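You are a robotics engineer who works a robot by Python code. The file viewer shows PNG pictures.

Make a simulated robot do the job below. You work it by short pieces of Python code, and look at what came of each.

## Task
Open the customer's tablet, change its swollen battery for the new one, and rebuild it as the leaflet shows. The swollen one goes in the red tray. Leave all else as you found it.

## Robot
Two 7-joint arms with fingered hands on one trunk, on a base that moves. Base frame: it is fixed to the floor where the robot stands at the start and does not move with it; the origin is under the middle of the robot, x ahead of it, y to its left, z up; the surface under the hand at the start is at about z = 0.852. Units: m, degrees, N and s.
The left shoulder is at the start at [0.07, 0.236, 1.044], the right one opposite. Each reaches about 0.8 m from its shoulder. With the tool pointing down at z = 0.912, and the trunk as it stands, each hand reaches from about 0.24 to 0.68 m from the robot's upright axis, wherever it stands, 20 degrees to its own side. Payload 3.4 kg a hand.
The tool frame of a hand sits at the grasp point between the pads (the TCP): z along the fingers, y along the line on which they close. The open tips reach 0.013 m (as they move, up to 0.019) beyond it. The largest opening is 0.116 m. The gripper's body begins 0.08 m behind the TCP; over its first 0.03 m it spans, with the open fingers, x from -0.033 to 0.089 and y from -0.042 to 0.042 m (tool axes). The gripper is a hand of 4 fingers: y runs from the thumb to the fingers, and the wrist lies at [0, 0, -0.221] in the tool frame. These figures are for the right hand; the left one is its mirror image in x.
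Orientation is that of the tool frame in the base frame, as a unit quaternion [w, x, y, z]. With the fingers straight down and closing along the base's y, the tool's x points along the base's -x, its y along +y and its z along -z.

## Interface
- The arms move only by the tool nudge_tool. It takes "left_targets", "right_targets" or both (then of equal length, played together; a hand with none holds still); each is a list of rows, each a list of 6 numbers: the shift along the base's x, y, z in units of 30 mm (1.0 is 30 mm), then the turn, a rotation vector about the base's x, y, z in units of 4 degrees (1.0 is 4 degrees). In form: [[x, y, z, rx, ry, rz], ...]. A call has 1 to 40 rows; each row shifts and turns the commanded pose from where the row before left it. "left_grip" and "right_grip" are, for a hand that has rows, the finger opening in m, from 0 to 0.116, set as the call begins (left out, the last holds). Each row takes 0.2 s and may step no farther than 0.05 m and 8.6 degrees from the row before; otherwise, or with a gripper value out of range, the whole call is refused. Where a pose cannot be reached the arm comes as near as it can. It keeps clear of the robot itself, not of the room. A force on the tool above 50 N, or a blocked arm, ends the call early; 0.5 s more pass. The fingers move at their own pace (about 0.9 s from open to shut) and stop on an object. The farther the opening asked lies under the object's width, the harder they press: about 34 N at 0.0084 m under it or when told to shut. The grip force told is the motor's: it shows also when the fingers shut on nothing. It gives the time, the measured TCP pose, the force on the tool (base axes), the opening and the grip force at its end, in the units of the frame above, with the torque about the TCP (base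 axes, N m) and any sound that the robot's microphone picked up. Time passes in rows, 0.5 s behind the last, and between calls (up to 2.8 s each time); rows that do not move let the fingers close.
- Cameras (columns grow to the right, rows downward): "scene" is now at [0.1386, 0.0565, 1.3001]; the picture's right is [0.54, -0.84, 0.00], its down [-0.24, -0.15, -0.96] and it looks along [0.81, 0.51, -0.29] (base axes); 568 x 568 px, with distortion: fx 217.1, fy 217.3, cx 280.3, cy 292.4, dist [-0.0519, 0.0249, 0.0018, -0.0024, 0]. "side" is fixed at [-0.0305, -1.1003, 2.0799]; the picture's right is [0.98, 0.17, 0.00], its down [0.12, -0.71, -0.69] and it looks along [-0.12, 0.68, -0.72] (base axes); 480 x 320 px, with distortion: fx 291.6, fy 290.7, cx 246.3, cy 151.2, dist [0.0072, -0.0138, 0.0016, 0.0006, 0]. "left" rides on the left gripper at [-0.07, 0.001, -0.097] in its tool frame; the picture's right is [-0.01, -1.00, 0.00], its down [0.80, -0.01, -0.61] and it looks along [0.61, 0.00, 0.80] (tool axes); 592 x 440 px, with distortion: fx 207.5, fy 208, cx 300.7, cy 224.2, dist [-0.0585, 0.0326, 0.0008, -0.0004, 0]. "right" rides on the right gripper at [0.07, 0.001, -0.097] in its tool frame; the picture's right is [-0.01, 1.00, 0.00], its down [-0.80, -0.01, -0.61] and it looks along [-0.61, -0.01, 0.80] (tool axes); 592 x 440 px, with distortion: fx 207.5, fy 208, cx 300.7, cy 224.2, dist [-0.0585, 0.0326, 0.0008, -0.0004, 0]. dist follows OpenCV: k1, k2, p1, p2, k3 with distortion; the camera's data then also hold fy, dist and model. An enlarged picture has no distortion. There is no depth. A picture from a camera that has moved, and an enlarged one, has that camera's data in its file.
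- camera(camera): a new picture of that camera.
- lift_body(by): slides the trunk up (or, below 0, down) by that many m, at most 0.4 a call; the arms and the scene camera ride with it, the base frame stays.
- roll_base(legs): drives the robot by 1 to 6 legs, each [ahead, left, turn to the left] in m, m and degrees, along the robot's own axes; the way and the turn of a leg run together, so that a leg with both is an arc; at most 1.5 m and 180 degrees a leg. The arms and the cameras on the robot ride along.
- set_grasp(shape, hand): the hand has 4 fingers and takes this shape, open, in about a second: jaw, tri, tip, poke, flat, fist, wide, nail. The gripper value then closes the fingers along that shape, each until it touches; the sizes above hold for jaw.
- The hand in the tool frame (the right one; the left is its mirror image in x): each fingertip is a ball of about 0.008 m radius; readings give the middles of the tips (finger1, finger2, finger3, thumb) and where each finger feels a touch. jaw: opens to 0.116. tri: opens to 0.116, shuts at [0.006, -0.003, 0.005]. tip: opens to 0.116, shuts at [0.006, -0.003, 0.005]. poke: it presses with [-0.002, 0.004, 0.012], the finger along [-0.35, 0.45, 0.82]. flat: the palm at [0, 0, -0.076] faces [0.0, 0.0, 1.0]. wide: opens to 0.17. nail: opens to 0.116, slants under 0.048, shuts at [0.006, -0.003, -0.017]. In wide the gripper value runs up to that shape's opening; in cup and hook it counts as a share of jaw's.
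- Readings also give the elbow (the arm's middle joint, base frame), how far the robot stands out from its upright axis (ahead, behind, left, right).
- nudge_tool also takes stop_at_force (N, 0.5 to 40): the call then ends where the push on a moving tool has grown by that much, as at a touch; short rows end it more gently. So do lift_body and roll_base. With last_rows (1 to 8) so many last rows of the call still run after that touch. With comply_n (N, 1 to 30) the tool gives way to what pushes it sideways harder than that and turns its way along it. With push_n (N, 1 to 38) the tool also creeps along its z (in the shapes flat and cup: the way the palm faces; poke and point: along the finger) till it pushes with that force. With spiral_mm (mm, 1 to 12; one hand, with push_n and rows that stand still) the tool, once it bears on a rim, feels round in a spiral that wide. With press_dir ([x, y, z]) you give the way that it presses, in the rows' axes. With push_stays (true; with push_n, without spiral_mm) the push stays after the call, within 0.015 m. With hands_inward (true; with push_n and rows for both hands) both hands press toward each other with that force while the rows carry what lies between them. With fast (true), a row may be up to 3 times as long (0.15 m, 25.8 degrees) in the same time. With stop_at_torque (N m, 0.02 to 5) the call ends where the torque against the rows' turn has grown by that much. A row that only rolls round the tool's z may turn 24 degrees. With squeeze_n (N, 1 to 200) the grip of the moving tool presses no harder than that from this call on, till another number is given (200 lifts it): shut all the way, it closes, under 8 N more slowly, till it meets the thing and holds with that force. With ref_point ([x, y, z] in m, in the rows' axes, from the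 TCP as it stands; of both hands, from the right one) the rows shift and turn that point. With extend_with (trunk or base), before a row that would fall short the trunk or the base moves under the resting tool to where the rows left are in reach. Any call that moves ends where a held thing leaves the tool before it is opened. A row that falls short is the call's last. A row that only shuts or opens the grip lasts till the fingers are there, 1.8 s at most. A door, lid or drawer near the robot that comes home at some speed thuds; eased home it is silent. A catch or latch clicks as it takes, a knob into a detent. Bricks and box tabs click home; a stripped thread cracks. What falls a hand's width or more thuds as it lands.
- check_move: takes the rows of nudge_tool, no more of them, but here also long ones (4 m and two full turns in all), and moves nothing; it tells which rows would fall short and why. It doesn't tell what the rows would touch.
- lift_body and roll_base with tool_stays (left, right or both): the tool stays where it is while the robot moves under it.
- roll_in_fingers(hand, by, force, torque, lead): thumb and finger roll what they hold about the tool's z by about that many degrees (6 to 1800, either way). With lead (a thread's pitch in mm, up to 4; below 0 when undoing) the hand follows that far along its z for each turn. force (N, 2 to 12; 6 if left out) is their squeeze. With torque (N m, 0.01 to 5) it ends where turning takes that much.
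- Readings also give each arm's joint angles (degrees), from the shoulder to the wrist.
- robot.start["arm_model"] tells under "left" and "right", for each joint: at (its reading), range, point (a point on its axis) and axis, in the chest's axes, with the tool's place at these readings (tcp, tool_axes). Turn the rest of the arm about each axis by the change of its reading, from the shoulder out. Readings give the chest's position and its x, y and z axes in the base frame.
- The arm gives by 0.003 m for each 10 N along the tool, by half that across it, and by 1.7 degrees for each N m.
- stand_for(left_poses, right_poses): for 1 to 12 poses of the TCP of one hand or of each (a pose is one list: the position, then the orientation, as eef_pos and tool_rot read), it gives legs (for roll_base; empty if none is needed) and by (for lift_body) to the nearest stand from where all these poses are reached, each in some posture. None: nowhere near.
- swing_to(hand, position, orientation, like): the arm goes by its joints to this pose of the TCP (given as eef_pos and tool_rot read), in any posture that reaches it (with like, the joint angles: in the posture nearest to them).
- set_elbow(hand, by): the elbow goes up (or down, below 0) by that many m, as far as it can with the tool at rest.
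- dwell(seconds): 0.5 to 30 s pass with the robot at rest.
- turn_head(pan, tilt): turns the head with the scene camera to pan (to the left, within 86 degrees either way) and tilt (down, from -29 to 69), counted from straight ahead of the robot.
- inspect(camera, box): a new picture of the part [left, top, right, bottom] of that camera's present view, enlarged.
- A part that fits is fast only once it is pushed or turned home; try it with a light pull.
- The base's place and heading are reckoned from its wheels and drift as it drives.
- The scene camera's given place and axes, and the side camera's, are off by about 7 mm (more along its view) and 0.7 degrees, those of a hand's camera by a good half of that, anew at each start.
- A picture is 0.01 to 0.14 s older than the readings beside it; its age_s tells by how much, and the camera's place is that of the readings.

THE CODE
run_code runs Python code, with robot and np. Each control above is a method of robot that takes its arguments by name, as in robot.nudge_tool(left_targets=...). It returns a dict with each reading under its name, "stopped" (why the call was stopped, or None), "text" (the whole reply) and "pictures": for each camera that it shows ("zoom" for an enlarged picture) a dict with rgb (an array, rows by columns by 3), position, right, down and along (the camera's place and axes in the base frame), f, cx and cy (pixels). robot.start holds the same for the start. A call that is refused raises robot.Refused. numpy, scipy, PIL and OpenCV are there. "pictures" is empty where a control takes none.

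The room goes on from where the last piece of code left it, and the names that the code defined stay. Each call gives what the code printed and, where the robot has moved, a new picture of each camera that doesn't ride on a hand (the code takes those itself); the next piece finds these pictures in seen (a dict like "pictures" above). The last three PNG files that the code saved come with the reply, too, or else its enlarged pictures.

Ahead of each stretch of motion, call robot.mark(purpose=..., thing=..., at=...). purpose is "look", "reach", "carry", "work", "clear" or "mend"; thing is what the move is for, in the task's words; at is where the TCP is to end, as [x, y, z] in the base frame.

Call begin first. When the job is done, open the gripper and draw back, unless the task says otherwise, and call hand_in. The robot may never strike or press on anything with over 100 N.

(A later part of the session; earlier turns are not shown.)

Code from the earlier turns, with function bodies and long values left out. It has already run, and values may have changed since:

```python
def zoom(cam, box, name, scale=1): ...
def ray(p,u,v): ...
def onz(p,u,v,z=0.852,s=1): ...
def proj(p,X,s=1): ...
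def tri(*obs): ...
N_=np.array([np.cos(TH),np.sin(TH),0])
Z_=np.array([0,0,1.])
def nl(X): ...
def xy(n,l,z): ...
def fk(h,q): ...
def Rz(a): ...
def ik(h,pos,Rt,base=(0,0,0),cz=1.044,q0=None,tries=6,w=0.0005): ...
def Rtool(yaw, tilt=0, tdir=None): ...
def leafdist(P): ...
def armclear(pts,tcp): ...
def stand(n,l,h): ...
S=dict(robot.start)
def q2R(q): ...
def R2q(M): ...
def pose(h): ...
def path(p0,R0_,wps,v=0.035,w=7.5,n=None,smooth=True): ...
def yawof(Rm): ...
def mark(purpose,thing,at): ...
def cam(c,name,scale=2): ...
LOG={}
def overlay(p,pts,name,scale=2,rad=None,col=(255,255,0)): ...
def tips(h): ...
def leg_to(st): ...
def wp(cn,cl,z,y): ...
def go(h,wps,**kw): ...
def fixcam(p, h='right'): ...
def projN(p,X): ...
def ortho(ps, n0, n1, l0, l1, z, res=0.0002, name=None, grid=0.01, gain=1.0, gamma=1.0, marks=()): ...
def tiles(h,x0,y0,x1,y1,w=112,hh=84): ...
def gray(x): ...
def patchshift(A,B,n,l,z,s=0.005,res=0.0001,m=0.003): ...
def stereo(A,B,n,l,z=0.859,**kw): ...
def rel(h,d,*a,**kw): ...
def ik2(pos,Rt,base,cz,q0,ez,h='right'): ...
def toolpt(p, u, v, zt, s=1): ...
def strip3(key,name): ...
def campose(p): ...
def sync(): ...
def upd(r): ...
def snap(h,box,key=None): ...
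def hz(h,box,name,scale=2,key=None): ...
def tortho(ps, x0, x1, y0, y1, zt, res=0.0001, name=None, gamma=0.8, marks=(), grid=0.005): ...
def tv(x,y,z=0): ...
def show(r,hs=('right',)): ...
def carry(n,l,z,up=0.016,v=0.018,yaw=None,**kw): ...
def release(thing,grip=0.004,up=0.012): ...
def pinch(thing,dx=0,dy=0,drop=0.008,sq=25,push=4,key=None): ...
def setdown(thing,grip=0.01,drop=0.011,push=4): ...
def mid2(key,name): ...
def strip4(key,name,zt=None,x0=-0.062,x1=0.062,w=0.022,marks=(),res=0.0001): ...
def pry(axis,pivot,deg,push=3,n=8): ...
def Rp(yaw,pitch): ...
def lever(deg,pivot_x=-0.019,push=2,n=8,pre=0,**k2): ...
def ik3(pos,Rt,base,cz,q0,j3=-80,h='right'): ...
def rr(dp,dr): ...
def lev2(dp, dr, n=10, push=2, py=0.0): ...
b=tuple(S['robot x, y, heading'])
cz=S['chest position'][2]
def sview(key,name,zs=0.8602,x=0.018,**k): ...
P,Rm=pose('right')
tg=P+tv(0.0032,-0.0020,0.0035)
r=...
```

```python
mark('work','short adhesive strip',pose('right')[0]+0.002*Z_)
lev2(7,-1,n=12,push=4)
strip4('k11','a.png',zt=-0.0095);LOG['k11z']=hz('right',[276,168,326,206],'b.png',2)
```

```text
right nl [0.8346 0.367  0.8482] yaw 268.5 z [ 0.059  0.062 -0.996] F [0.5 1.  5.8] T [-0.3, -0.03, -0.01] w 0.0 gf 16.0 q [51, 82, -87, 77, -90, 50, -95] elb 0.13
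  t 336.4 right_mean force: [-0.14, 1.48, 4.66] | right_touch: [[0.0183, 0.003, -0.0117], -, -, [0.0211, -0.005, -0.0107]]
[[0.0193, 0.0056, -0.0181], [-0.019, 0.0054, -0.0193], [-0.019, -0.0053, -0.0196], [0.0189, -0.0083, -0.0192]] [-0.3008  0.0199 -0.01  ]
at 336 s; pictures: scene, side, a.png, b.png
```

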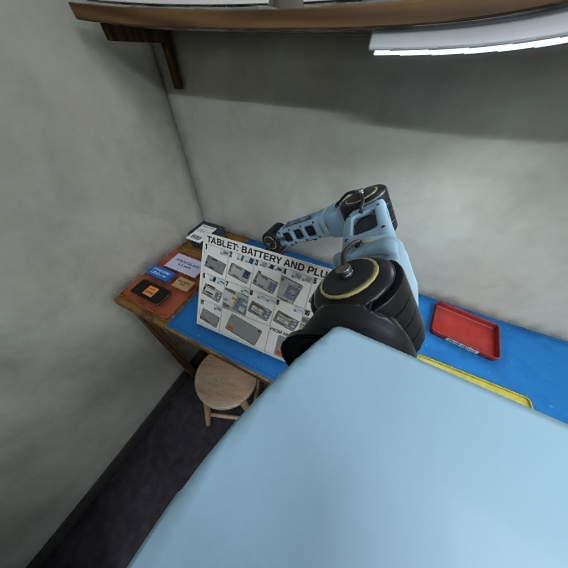

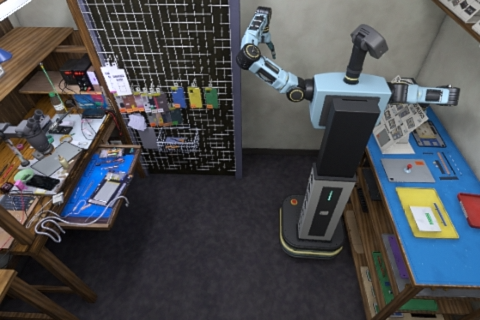

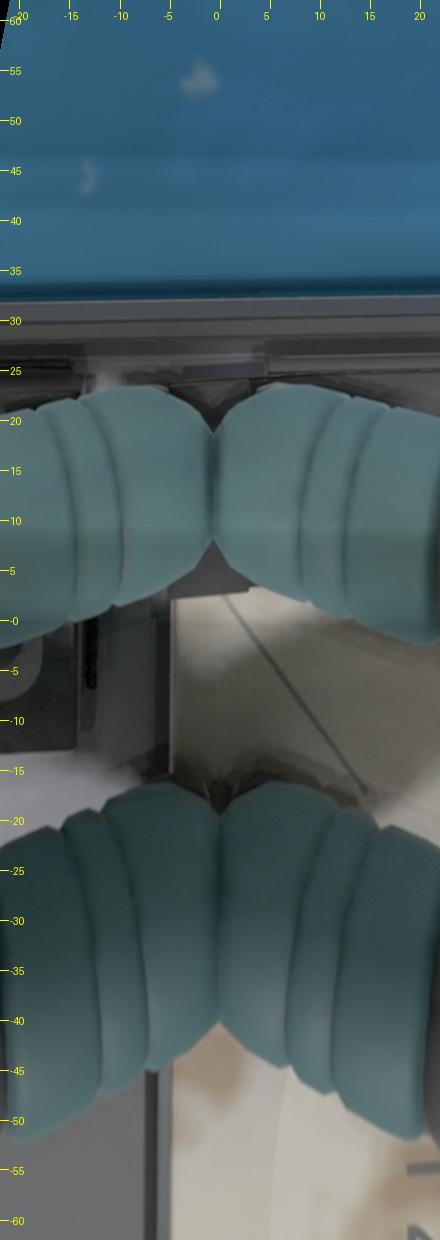

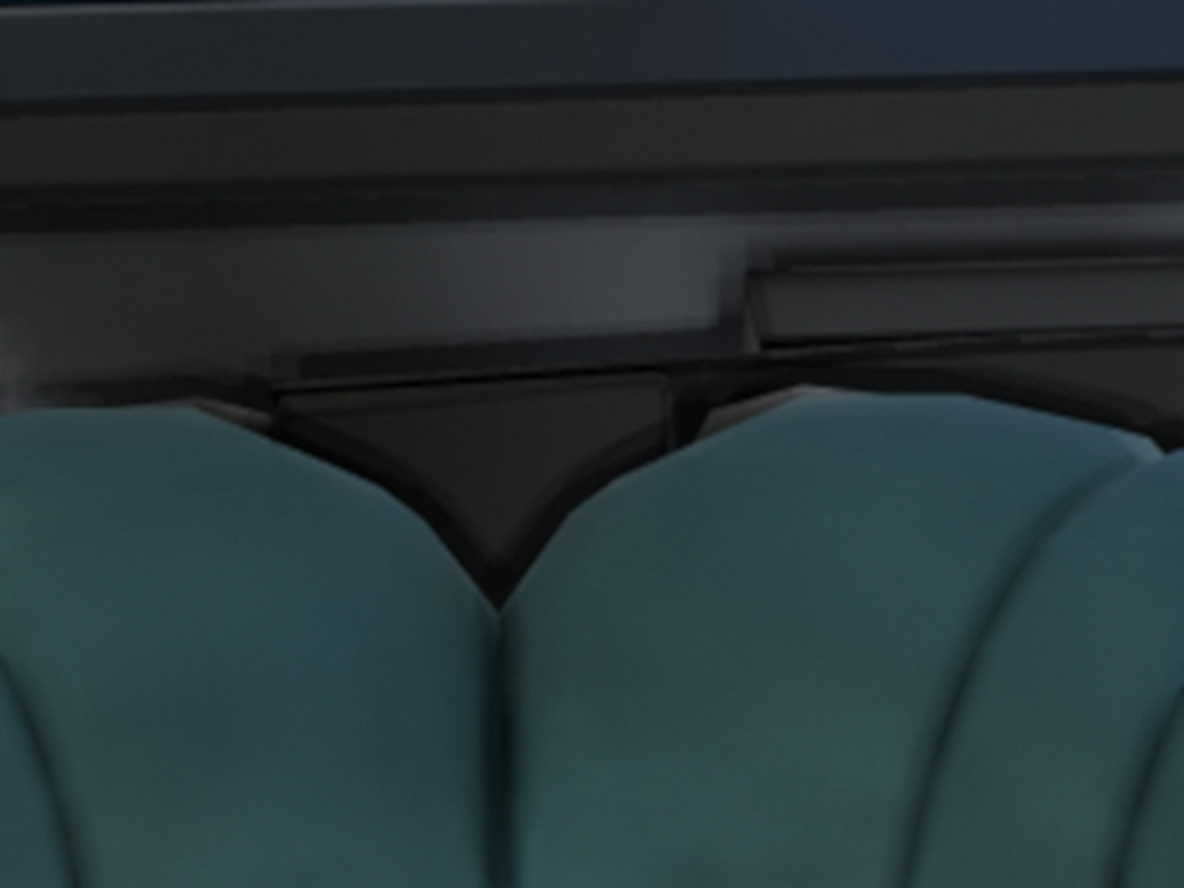

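```python
lev2(3.5,-2,n=6,push=1.5)
strip4('k12','a.png',zt=-0.0095);cam('right','b.png',2);LOG['k12z']=hz('right',[276,150,396,240],'c.png',2)
```

```text
right nl [0.8347 0.3672 0.8503] yaw 268.3 z [ 0.026  0.123 -0.992] F [0.2 2.3 3. ] T [-0.27, -0.03, 0.0] w 0.0 gf 15.8 q [50, 84, -86, 78, -85, 46, -99] elb 0.14
  t 338.2 right_mean force: [-0.33, 1.92, 2.29] | right_touch: [[0.0167, 0.003, -0.0092], -, -, [0.0206, -0.0039, -0.0106]]
[[0.0193, 0.0056, -0.0181], [-0.019, 0.0054, -0.0193], [-0.0189, -0.0046, -0.0189], [0.0193, -0.0068, -0.0191]] [-0.2712  0.015   0.    ]
at 338 s; pictures: scene, side, a.png, b.png, c.png
```

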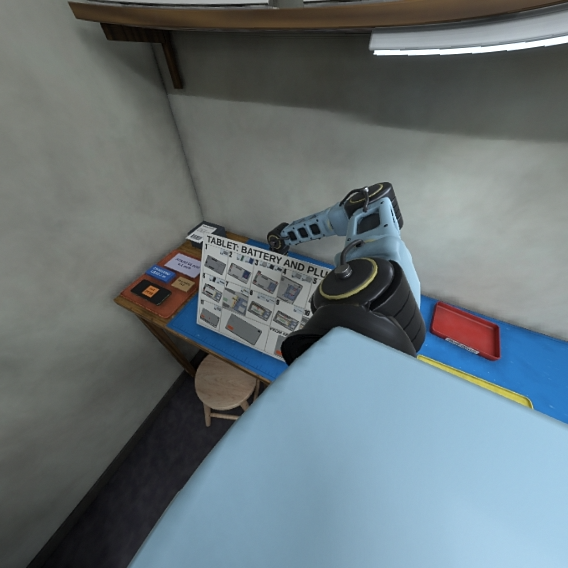

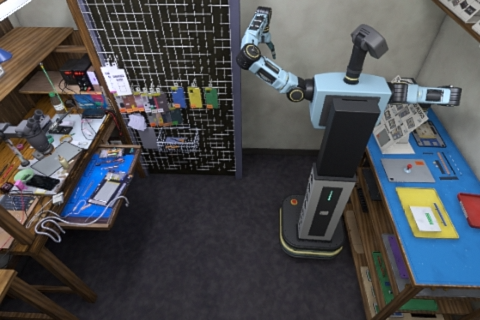

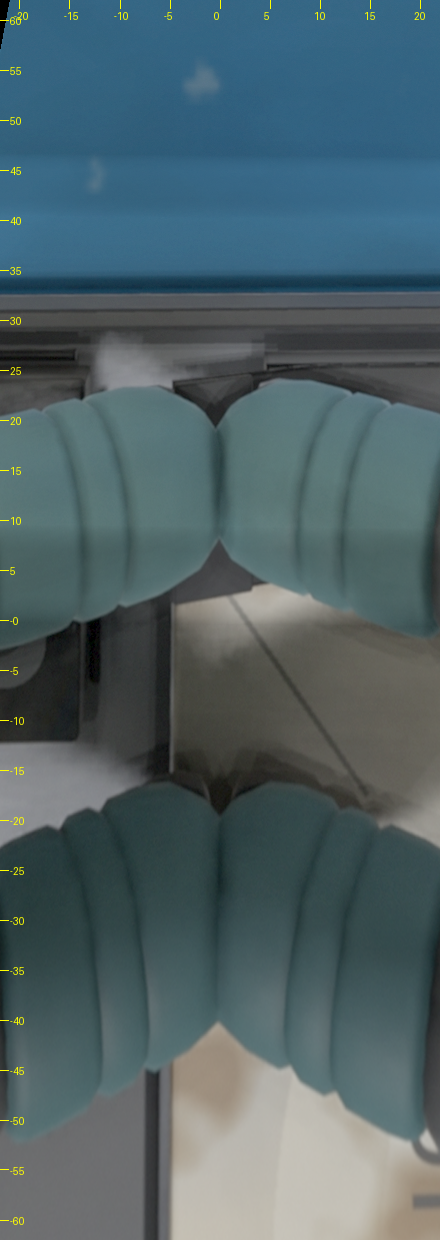

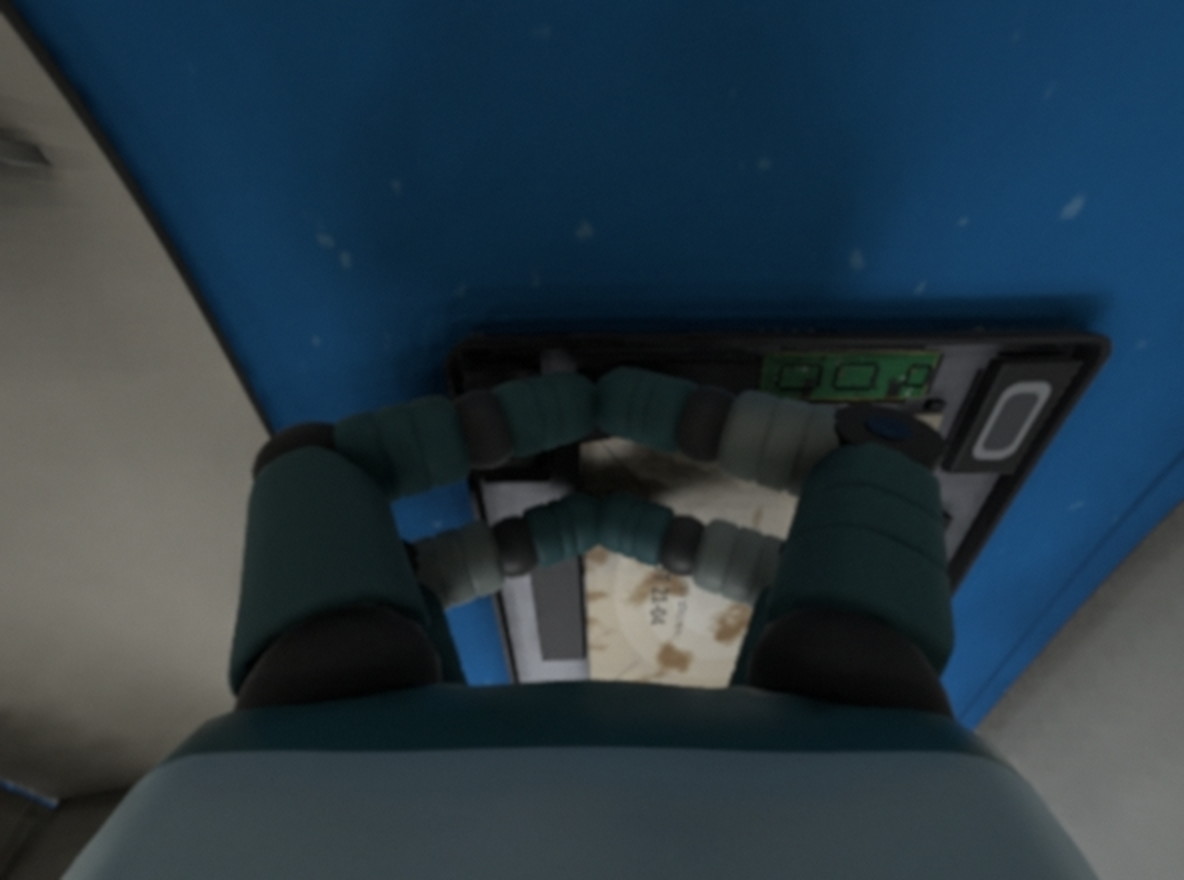

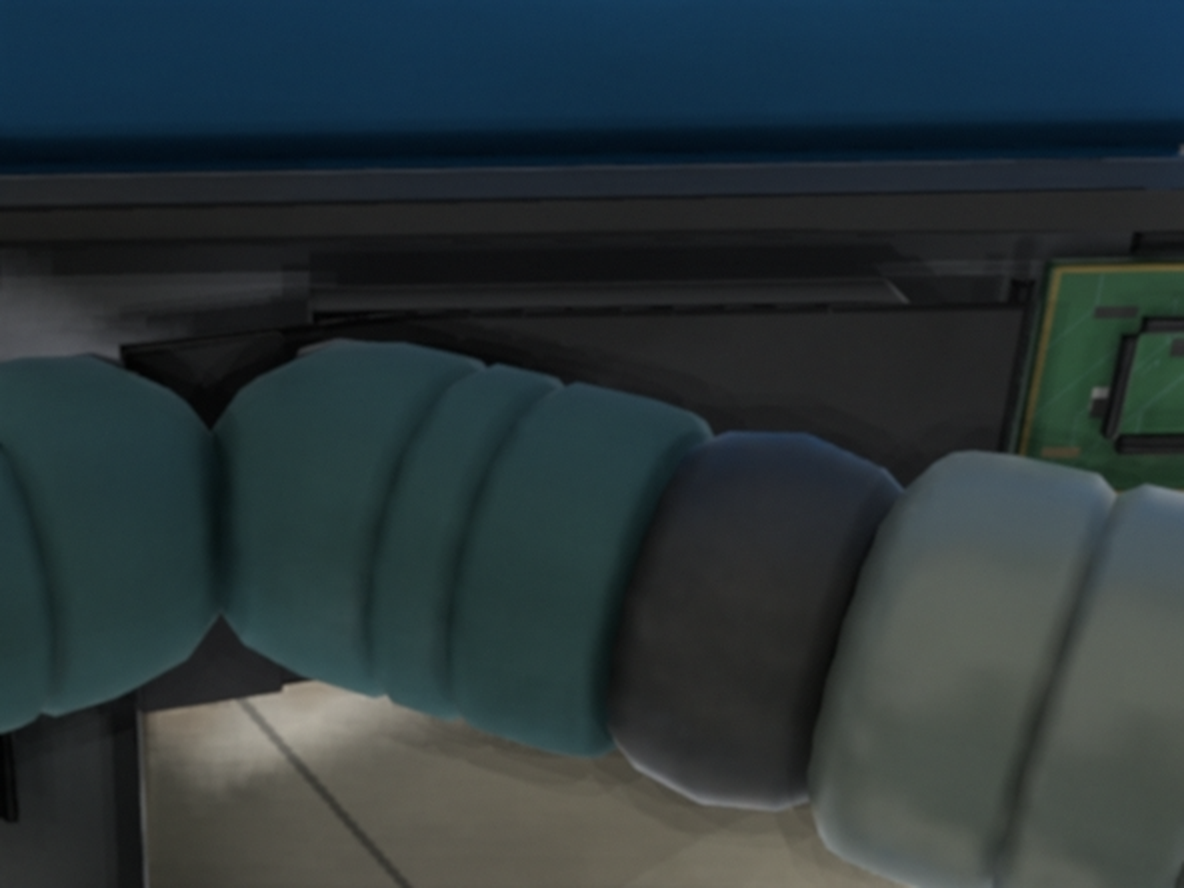

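```python
lev2(4,-1.5,n=7,push=1.5)
strip4('k13','a.png',zt=-0.0095);LOG['k13z']=hz('right',[276,150,396,240],'c.png',2)
```

```text
right nl [0.8342 0.3686 0.8536] yaw 268.2 z [-0.     0.193 -0.981] F [0.7 2.2 1.7] T [-0.36, -0.03, 0.02] w 0.0 gf 15.8 q [49, 87, -87, 79, -80, 41, -102] elb 0.14
  t 340.2 right_mean force: [0.27, 2.37, 2.03] | right_touch: [[0.017, 0.0032, -0.0081], -, -, [0.0188, -0.0029, -0.0106]]
[[0.0192, 0.0067, -0.0171], [-0.0193, 0.0053, -0.0192], [-0.0189, -0.0053, -0.0203], [0.0194, -0.0058, -0.0195]] [-0.36    0.0298  0.02  ]
at 340 s; pictures: scene, side, a.png, c.png
```

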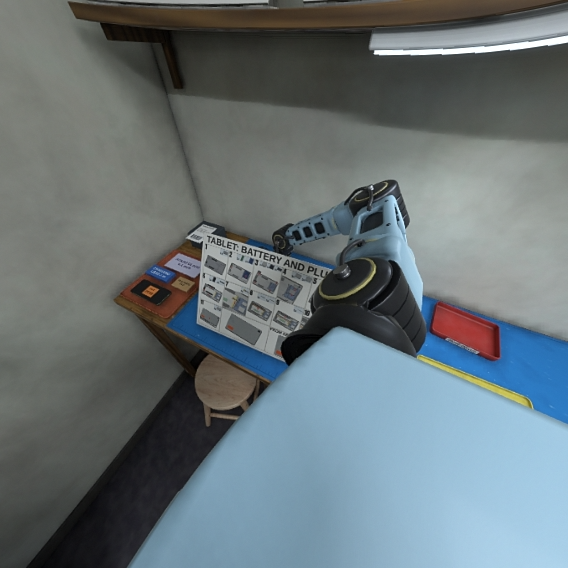

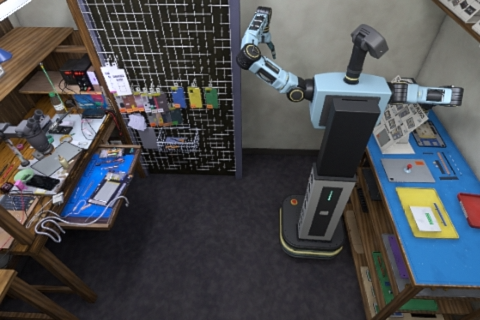

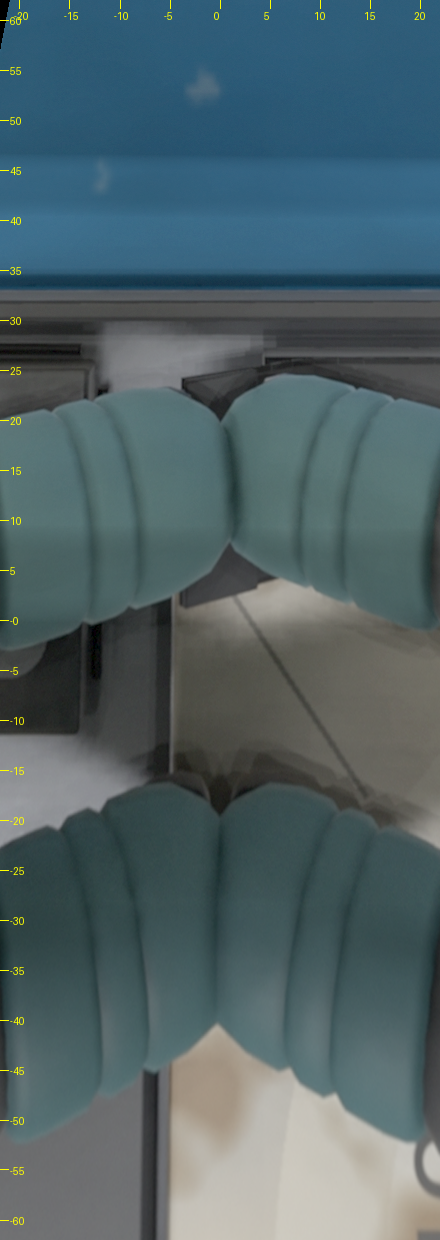

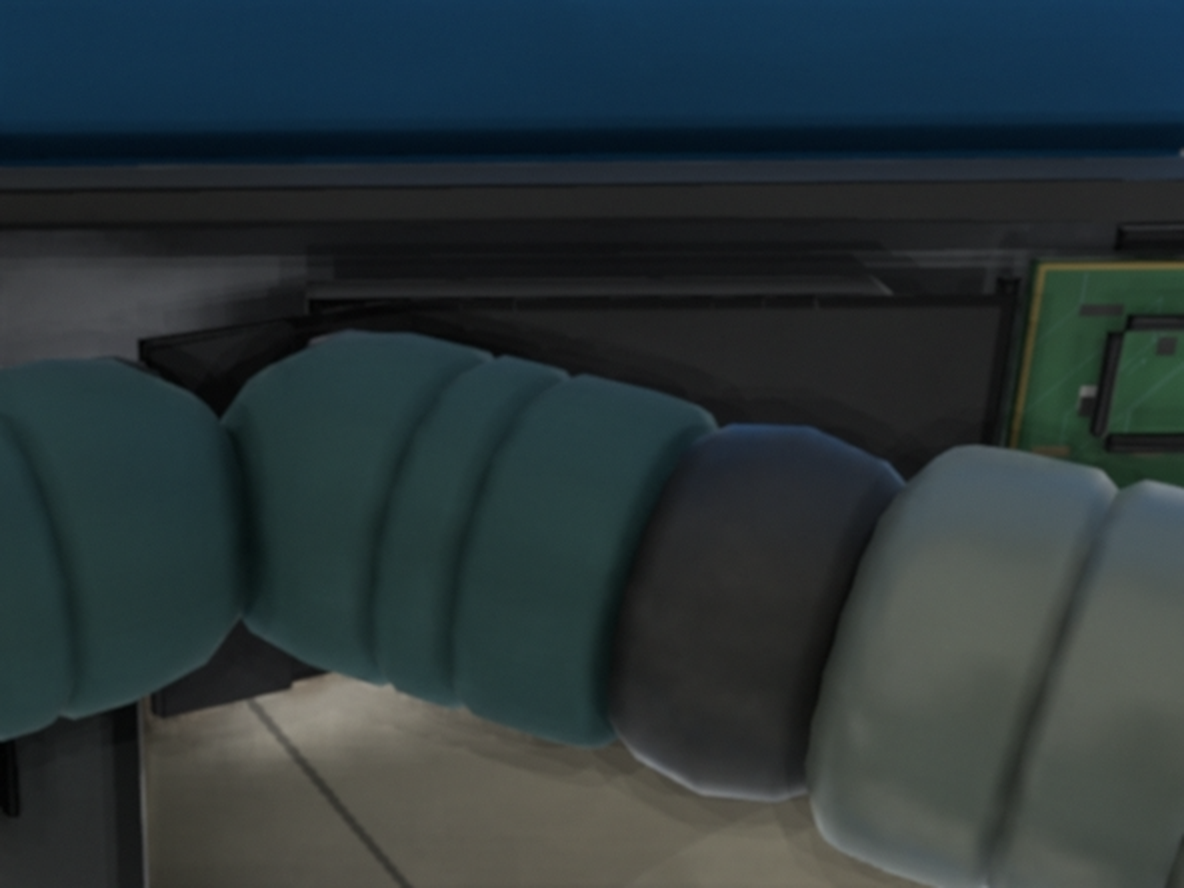

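```python
P,Rm=pose('right');d=0.002*N_+0.006*Z_
mark('work','short adhesive strip',P+d)
ax=np.cross(Rm[:,0],Z_);ax/=np.linalg.norm(ax)
r=rel('right',d,6,hold=3,rot=-3*ax,stop_at_force=7,ref_point=[float(a) for a in Rm@np.array([0.019,0,-0.009])]);print(S['right_fingertips'])
strip4('k14','a.png',zt=-0.0095);LOG['k14z']=hz('right',[276,150,396,240],'c.png',2);cam('right','b.png',2)
```

```text
right nl [0.8376 0.3676 0.8569] yaw 268.2 z [-0.003  0.148 -0.989] F [ 0.1 -1.5 -2.4] T [-0.07, 0.01, 0.01] w 0.0 gf 15.6 q [50, 86, -86, 78, -81, 45, -102] elb 0.14
  t 342.2 right_mean force: [0.76, -0.83, -2.38] | right_touch: [[0.0174, 0.0027, -0.0099], -, -, [0.0206, -0.0017, -0.014]]
[[0.0192, 0.0067, -0.0171], [-0.0198, 0.0051, -0.0194], [-0.0194, -0.0056, -0.0183], [0.0195, -0.0057, -0.0195]]
at 342 s; pictures: scene, side, a.png, c.png, b.png
```

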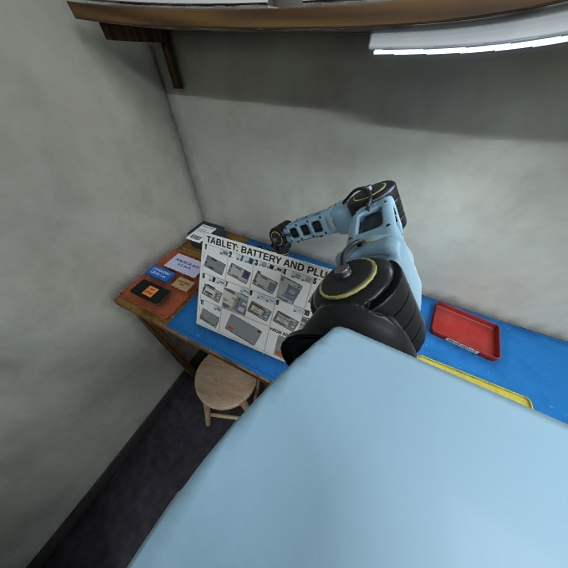

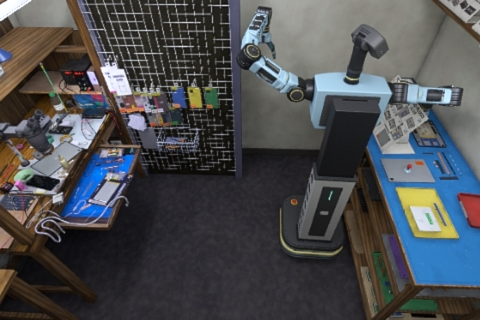

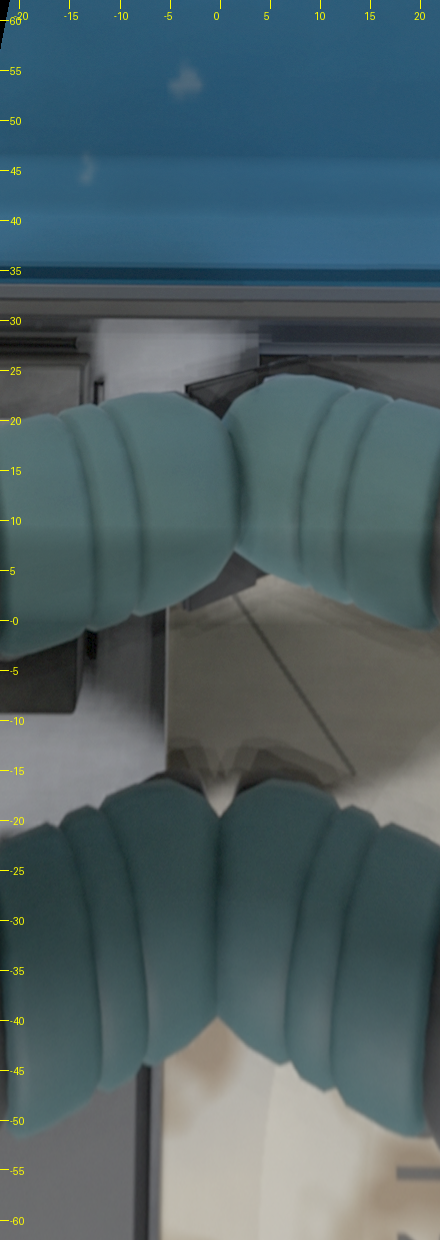

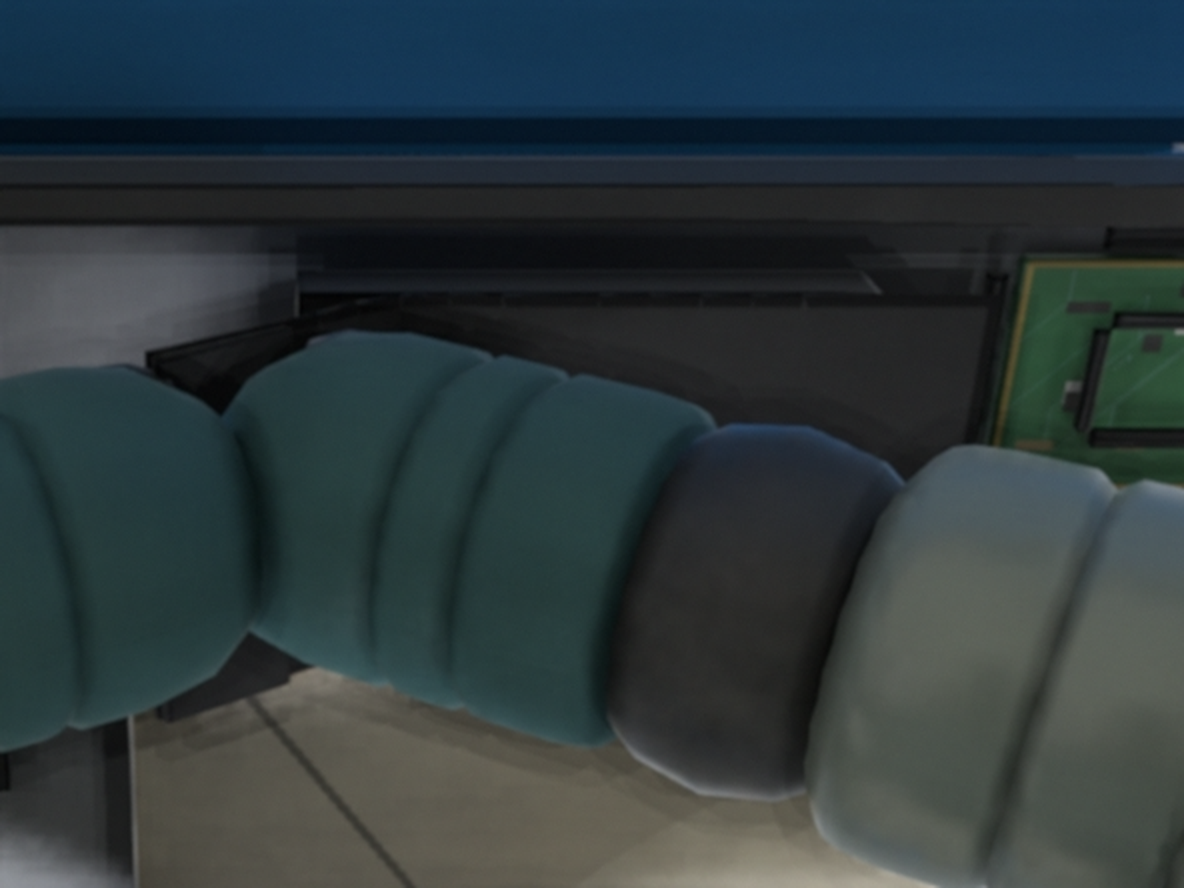

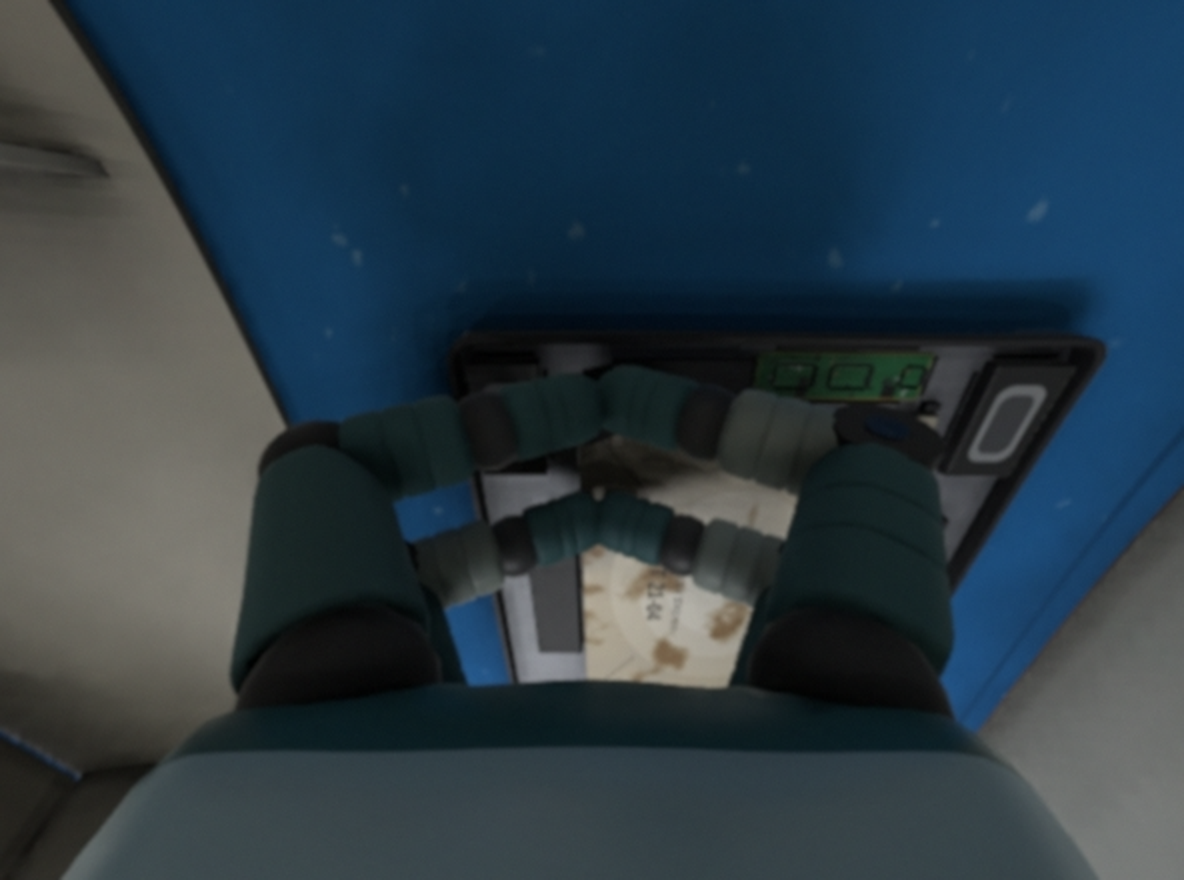

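```python
P,Rm=pose('right');d=-0.002*N_-0.0045*Z_
mark('mend','short adhesive strip',P+d)
ax=np.cross(Rm[:,0],Z_);ax/=np.linalg.norm(ax)
r=rel('right',d,4,hold=1,rot=3*ax,ref_point=[float(a) for a in Rm@np.array([0.019,0,-0.009])]);print(S['right_fingertips'])
Rm=pose('right')[1]
rows=[[0,0,0]+[float(a) for a in (ax*1.5+Z_*3.0)/6/4]]*6+[[0]*6]*3
r=upd(robot.nudge_tool(right_targets=rows,ref_point=[float(a) for a in Rm@np.array([-0.019,0,-0.010])],push_n=3,press_dir=[0,0,-1]));show(r);print(S['right_fingertips'],nl(np.array(S['right_wrist_torque'])))
strip4('k15','a.png',zt=-0.0095);LOG['k15z']=hz('right',[276,150,396,240],'c.png',2)
```

```text
right nl [0.8349 0.3681 0.8536] yaw 268.3 z [-0.003  0.196 -0.981] F [-0.7  0.5 -0.1] T [0.0, 0.0, 0.0] w 0.0 gf 16.3 q [48, 87, -86, 79, -80, 41, -103] elb 0.14
  t 343.5 
[[0.0198, 0.0047, -0.018], [-0.0198, 0.0051, -0.0194], [-0.0194, -0.0056, -0.0183], [0.0189, -0.0053, -0.0196]]
right nl [0.8324 0.3679 0.8537] yaw 271.4 z [-0.009  0.221 -0.975] F [ 0.7 -0.2  2.9] T [-0.05, 0.0, 0.06] w 0.0 gf 15.8 q [48, 87, -86, 80, -79, 39, -107] elb 0.15
  t 345.8 right_mean force: [0.25, 0.52, 3.22]
[[0.0198, 0.0047, -0.018], [-0.0198, 0.0051, -0.0194], [-0.0194, -0.0056, -0.0183], [0.0189, -0.0053, -0.0196]] [-0.0493  0.0083  0.06  ]
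at 346 s; pictures: scene, side, a.png, c.png
```

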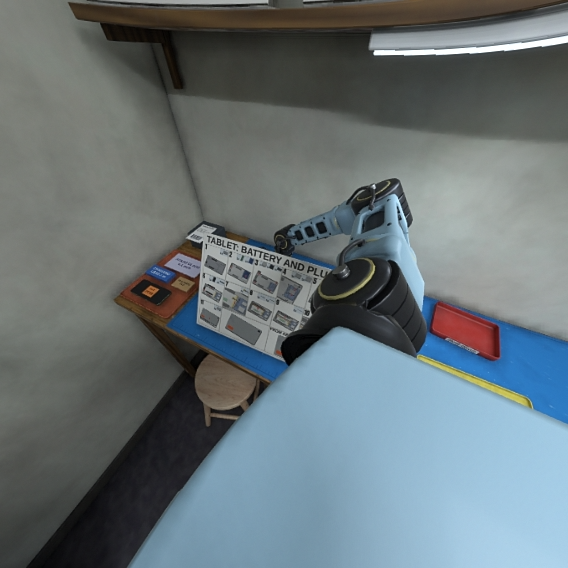

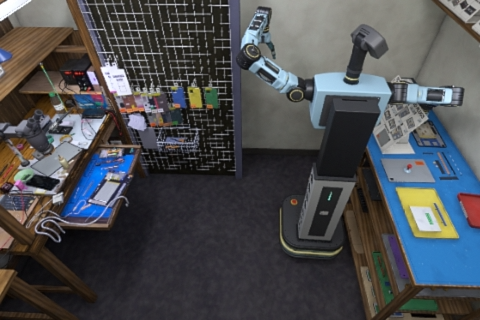

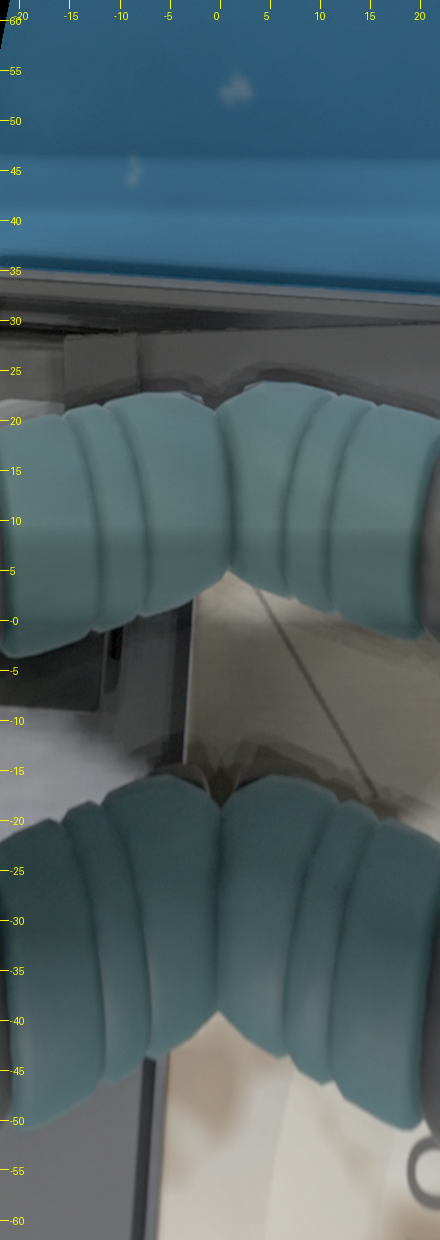

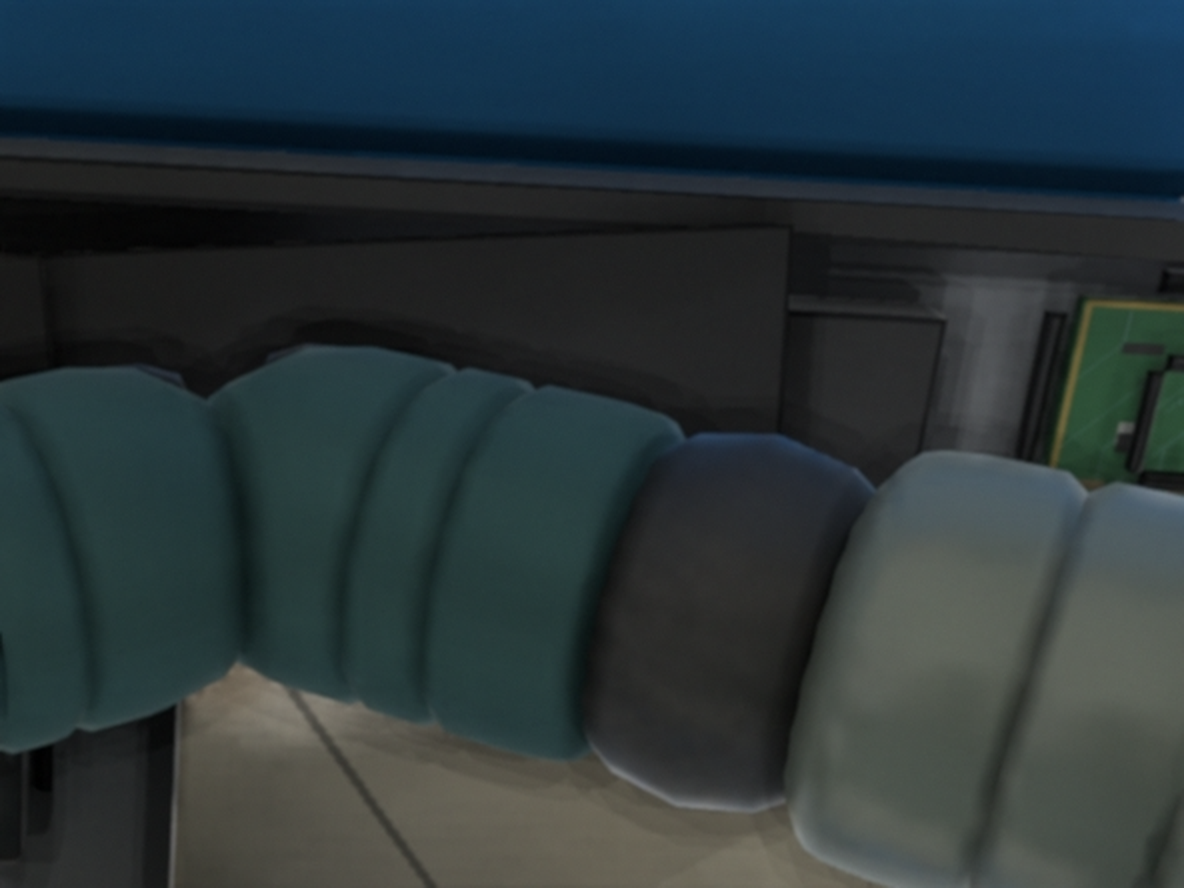

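```python
ps=tiles('right',215,150,400,290,w=112,hh=84);LOG['k16']=ps
ortho(ps,0.79,0.89,0.34,0.405,0.8605,0.0001,'a.png',gamma=0.5,grid=0.005);0
```

```text
at 346 s; pictures: a.png
```

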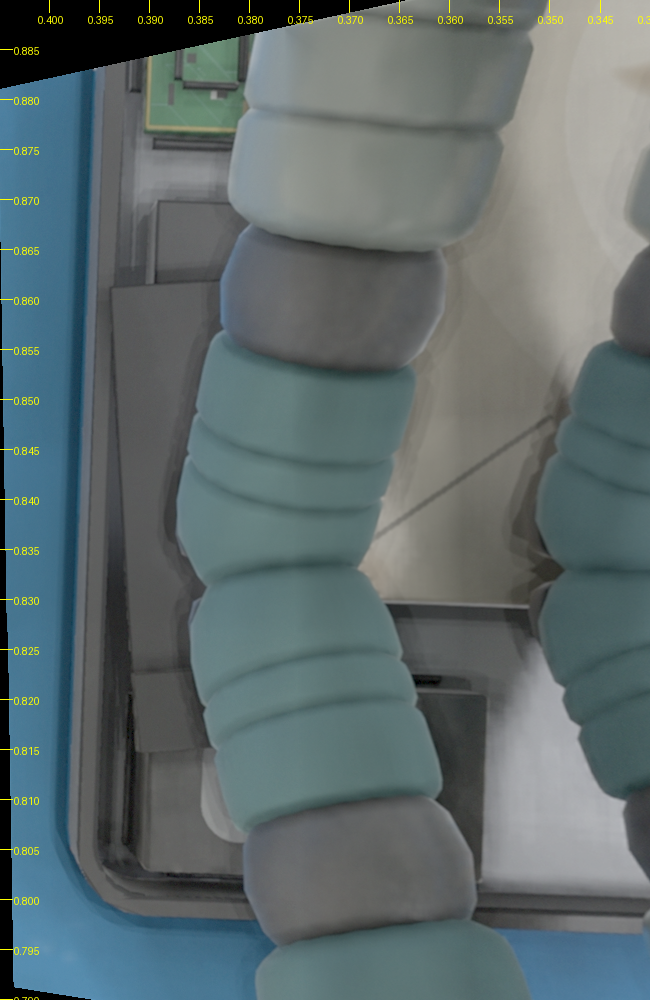

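```python
for tg,yw,pt in[((0.835,0.431,0.846),270,-3),((0.83,0.425,0.87),270,-3),((0.8194,0.363,0.851),272.9,-3)]:
    er,q,pts=ik3(xy(*tg),Rp(yw,pt),b,cz,[54,80,-87,73,-88,60,-98],-87)
    print(tg,pt,round(er,4),q.round(0),'clr %.3f'%armclear(pts,xy(*tg)),nl(pts[3]).round(3))
Rt=Rp(272.9,-2.5);tg=xy(0.8194,0.3817,0.8575)-Rt[:,0]*0.0185*np.array([1,1,0])
mark('mend','short adhesive strip',tg)
go('right',[(xy(0.830,0.366,0.860),Rp(272,8)),(tg,Rt)],v=0.006,w=3,grip=0.0036,hold=2,squeeze_n=7);print(S['right_fingertips'])
sview('k17','a.png');cam('right','b.png',2)
```

```text
(0.835, 0.431, 0.846) -3 0.0 [  60.   61.  -87.   45.  -85.   66. -110.] clr 0.057 [0.715 0.197 1.201]
(0.83, 0.425, 0.87) -3 0.0 [  62.   67.  -87.   55.  -87.   68. -105.] clr 0.075 [0.729 0.178 1.217]
(0.8194, 0.363, 0.851) -3 0.0 [  55.   79.  -87.   73.  -88.   61. -102.] clr 0.080 [0.749 0.125 1.233]
right nl [0.8231 0.3651 0.858 ] yaw 272.8 z [ 0.    -0.037 -0.999] F [ 0.4 -0.8  0.1] T [0.01, -0.03, -0.01] w 0.0036 gf 0.1 q [52, 80, -84, 74, -87, 60, -102] elb 0.13
  t 347.5 right_mean force: [-0.1, -0.05, 0.04]
[[0.0187, 0.0103, -0.0185], [-0.0183, 0.0099, -0.0173], [-0.019, -0.0096, -0.0168], [0.0195, -0.0099, -0.0177]]
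at 348 s; pictures: scene, side, a.png, b.png
```

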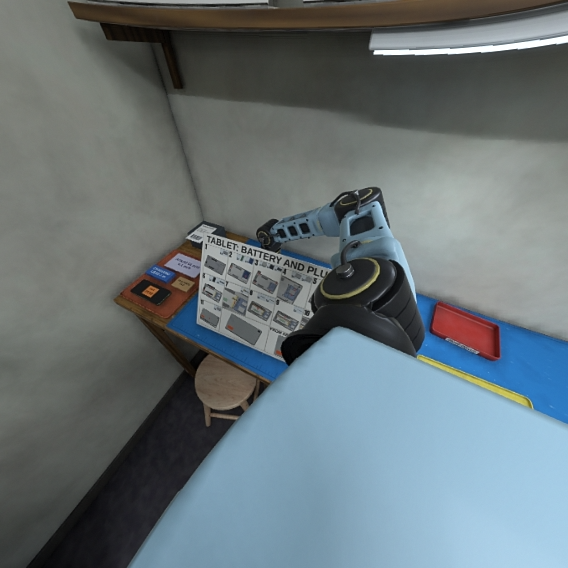

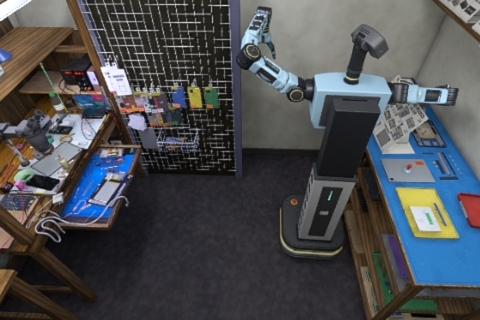

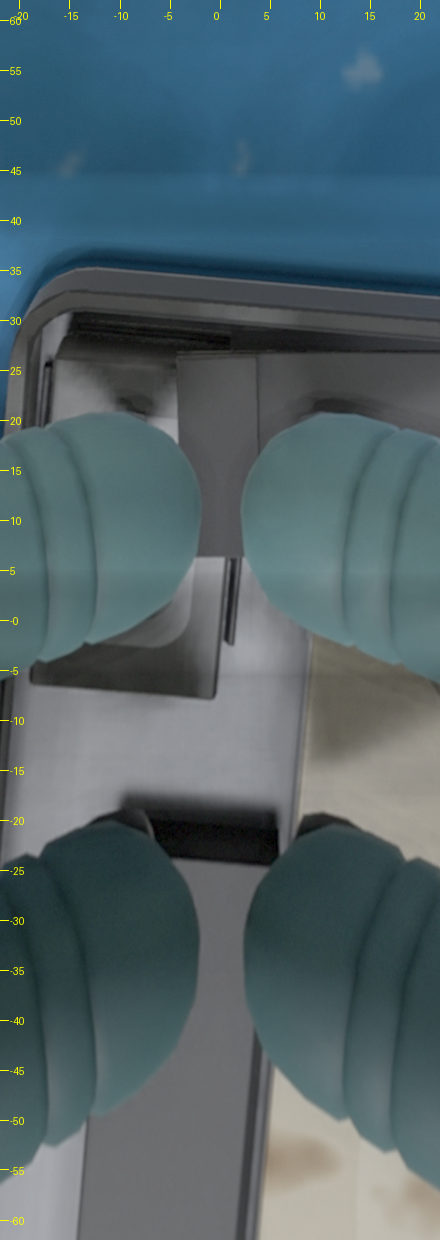

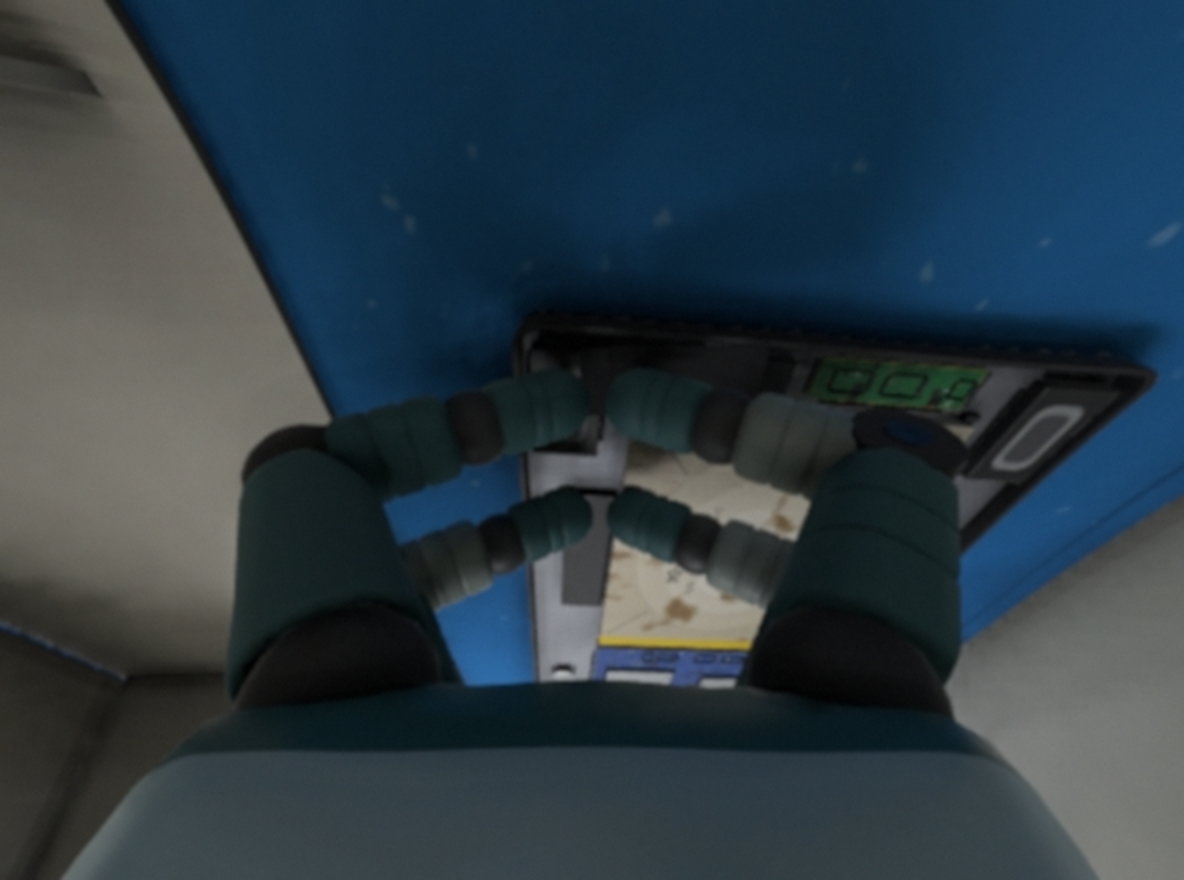

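```python
mark('reach','short adhesive strip',pose('right')[0]+tv(-0.0022,-0.0005,-0.007))
pinch('strip',dx=-0.0027,dy=-0.0006,drop=0.010,sq=7,push=3)
r=upd(robot.nudge_tool(right_targets=[[0]*6]*3,right_grip=0.0,squeeze_n=12,push_n=3));show(r);print(S['right_fingertips'])
strip4('k18','a.png',zt=-0.0095)
mark('carry','short adhesive strip',pose('right')[0]+0.012*Z_)
r=rel('right',[0,0,0.012],6,hold=1,stop_at_force=6);print(S['right_fingertips'])
strip4('k19','b.png',zt=-0.0095);cam('right','c.png',2)
```

```text
right nl [0.8222 0.3625 0.852 ] yaw 272.8 z [ 0.002 -0.038 -0.999] F [-0.9 -0.   0.2] T [0.03, 0.0, 0.03] w 0.003 gf 0.0 q [51, 80, -84, 74, -87, 59, -102] elb 0.12
  t 349.3 right_touch: [-, -, -, [0.0235, -0.0074, -0.0086]] | stopped in row 6 (right hand): the force on the tool changed by as much as was asked
right nl [0.822  0.3627 0.8519] yaw 272.8 z [ 0.002 -0.038 -0.999] F [ 0.9 -1.7  2. ] T [0.05, 0.02, -0.02] w 0.004 gf 0.0 q [51, 80, -84, 74, -87, 59, -102] elb 0.12
  t 350.4 right_mean force: [0.05, -0.63, 2.24] | right_touch: [-, -, -, [0.0239, -0.0066, -0.009]]
right nl [0.8218 0.3631 0.8518] yaw 272.8 z [ 0.002 -0.038 -0.999] F [-2.  -0.7  0.9] T [0.04, 0.01, -0.03] w 0.0 gf 6.9 q [51, 79, -84, 74, -87, 59, -102] elb 0.12
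  t 351.5 right_mean force: [-0.9, -0.94, 2.47] | right_touch: [[0.0196, 0.0033, -0.0099], -, -, [0.0148, -0.0038, -0.0104]]
[[0.0188, 0.007, -0.0182], [-0.0181, 0.0065, -0.0196], [-0.0189, -0.0056, -0.018], [0.019, -0.0071, -0.0172]]
right nl [0.8229 0.3617 0.8518] yaw 272.9 z [ 0.002 -0.036 -0.999] F [0.  0.9 3.9] T [0.08, 0.0, 0.02] w 0.0 gf 11.8 q [51, 80, -84, 74, -87, 59, -102] elb 0.12
  t 352.3 right_mean force: [-0.63, -0.23, 1.51] | right_touch: [[0.0191, 0.0023, -0.0097], -, -, [0.0173, -0.0042, -0.0108]]
[[0.0188, 0.007, -0.0182], [-0.0194, 0.0051, -0.0193], [-0.0195, -0.005, -0.0191], [0.019, -0.0071, -0.0172]]
right nl [0.8218 0.361  0.8625] yaw 272.8 z [ 0.001 -0.038 -0.999] F [-0.2  1.2  0.2] T [-0.03, 0.02, 0.02] w 0.0 gf 12.8 q [52, 81, -83, 76, -88, 60, -101] elb 0.13
  t 354.1 
[[0.0197, 0.0055, -0.0187], [-0.0194, 0.0051, -0.0193], [-0.0195, -0.005, -0.0191], [0.0193, -0.0043, -0.0189]]
at 354 s; pictures: scene, side, a.png, b.png, c.png
```

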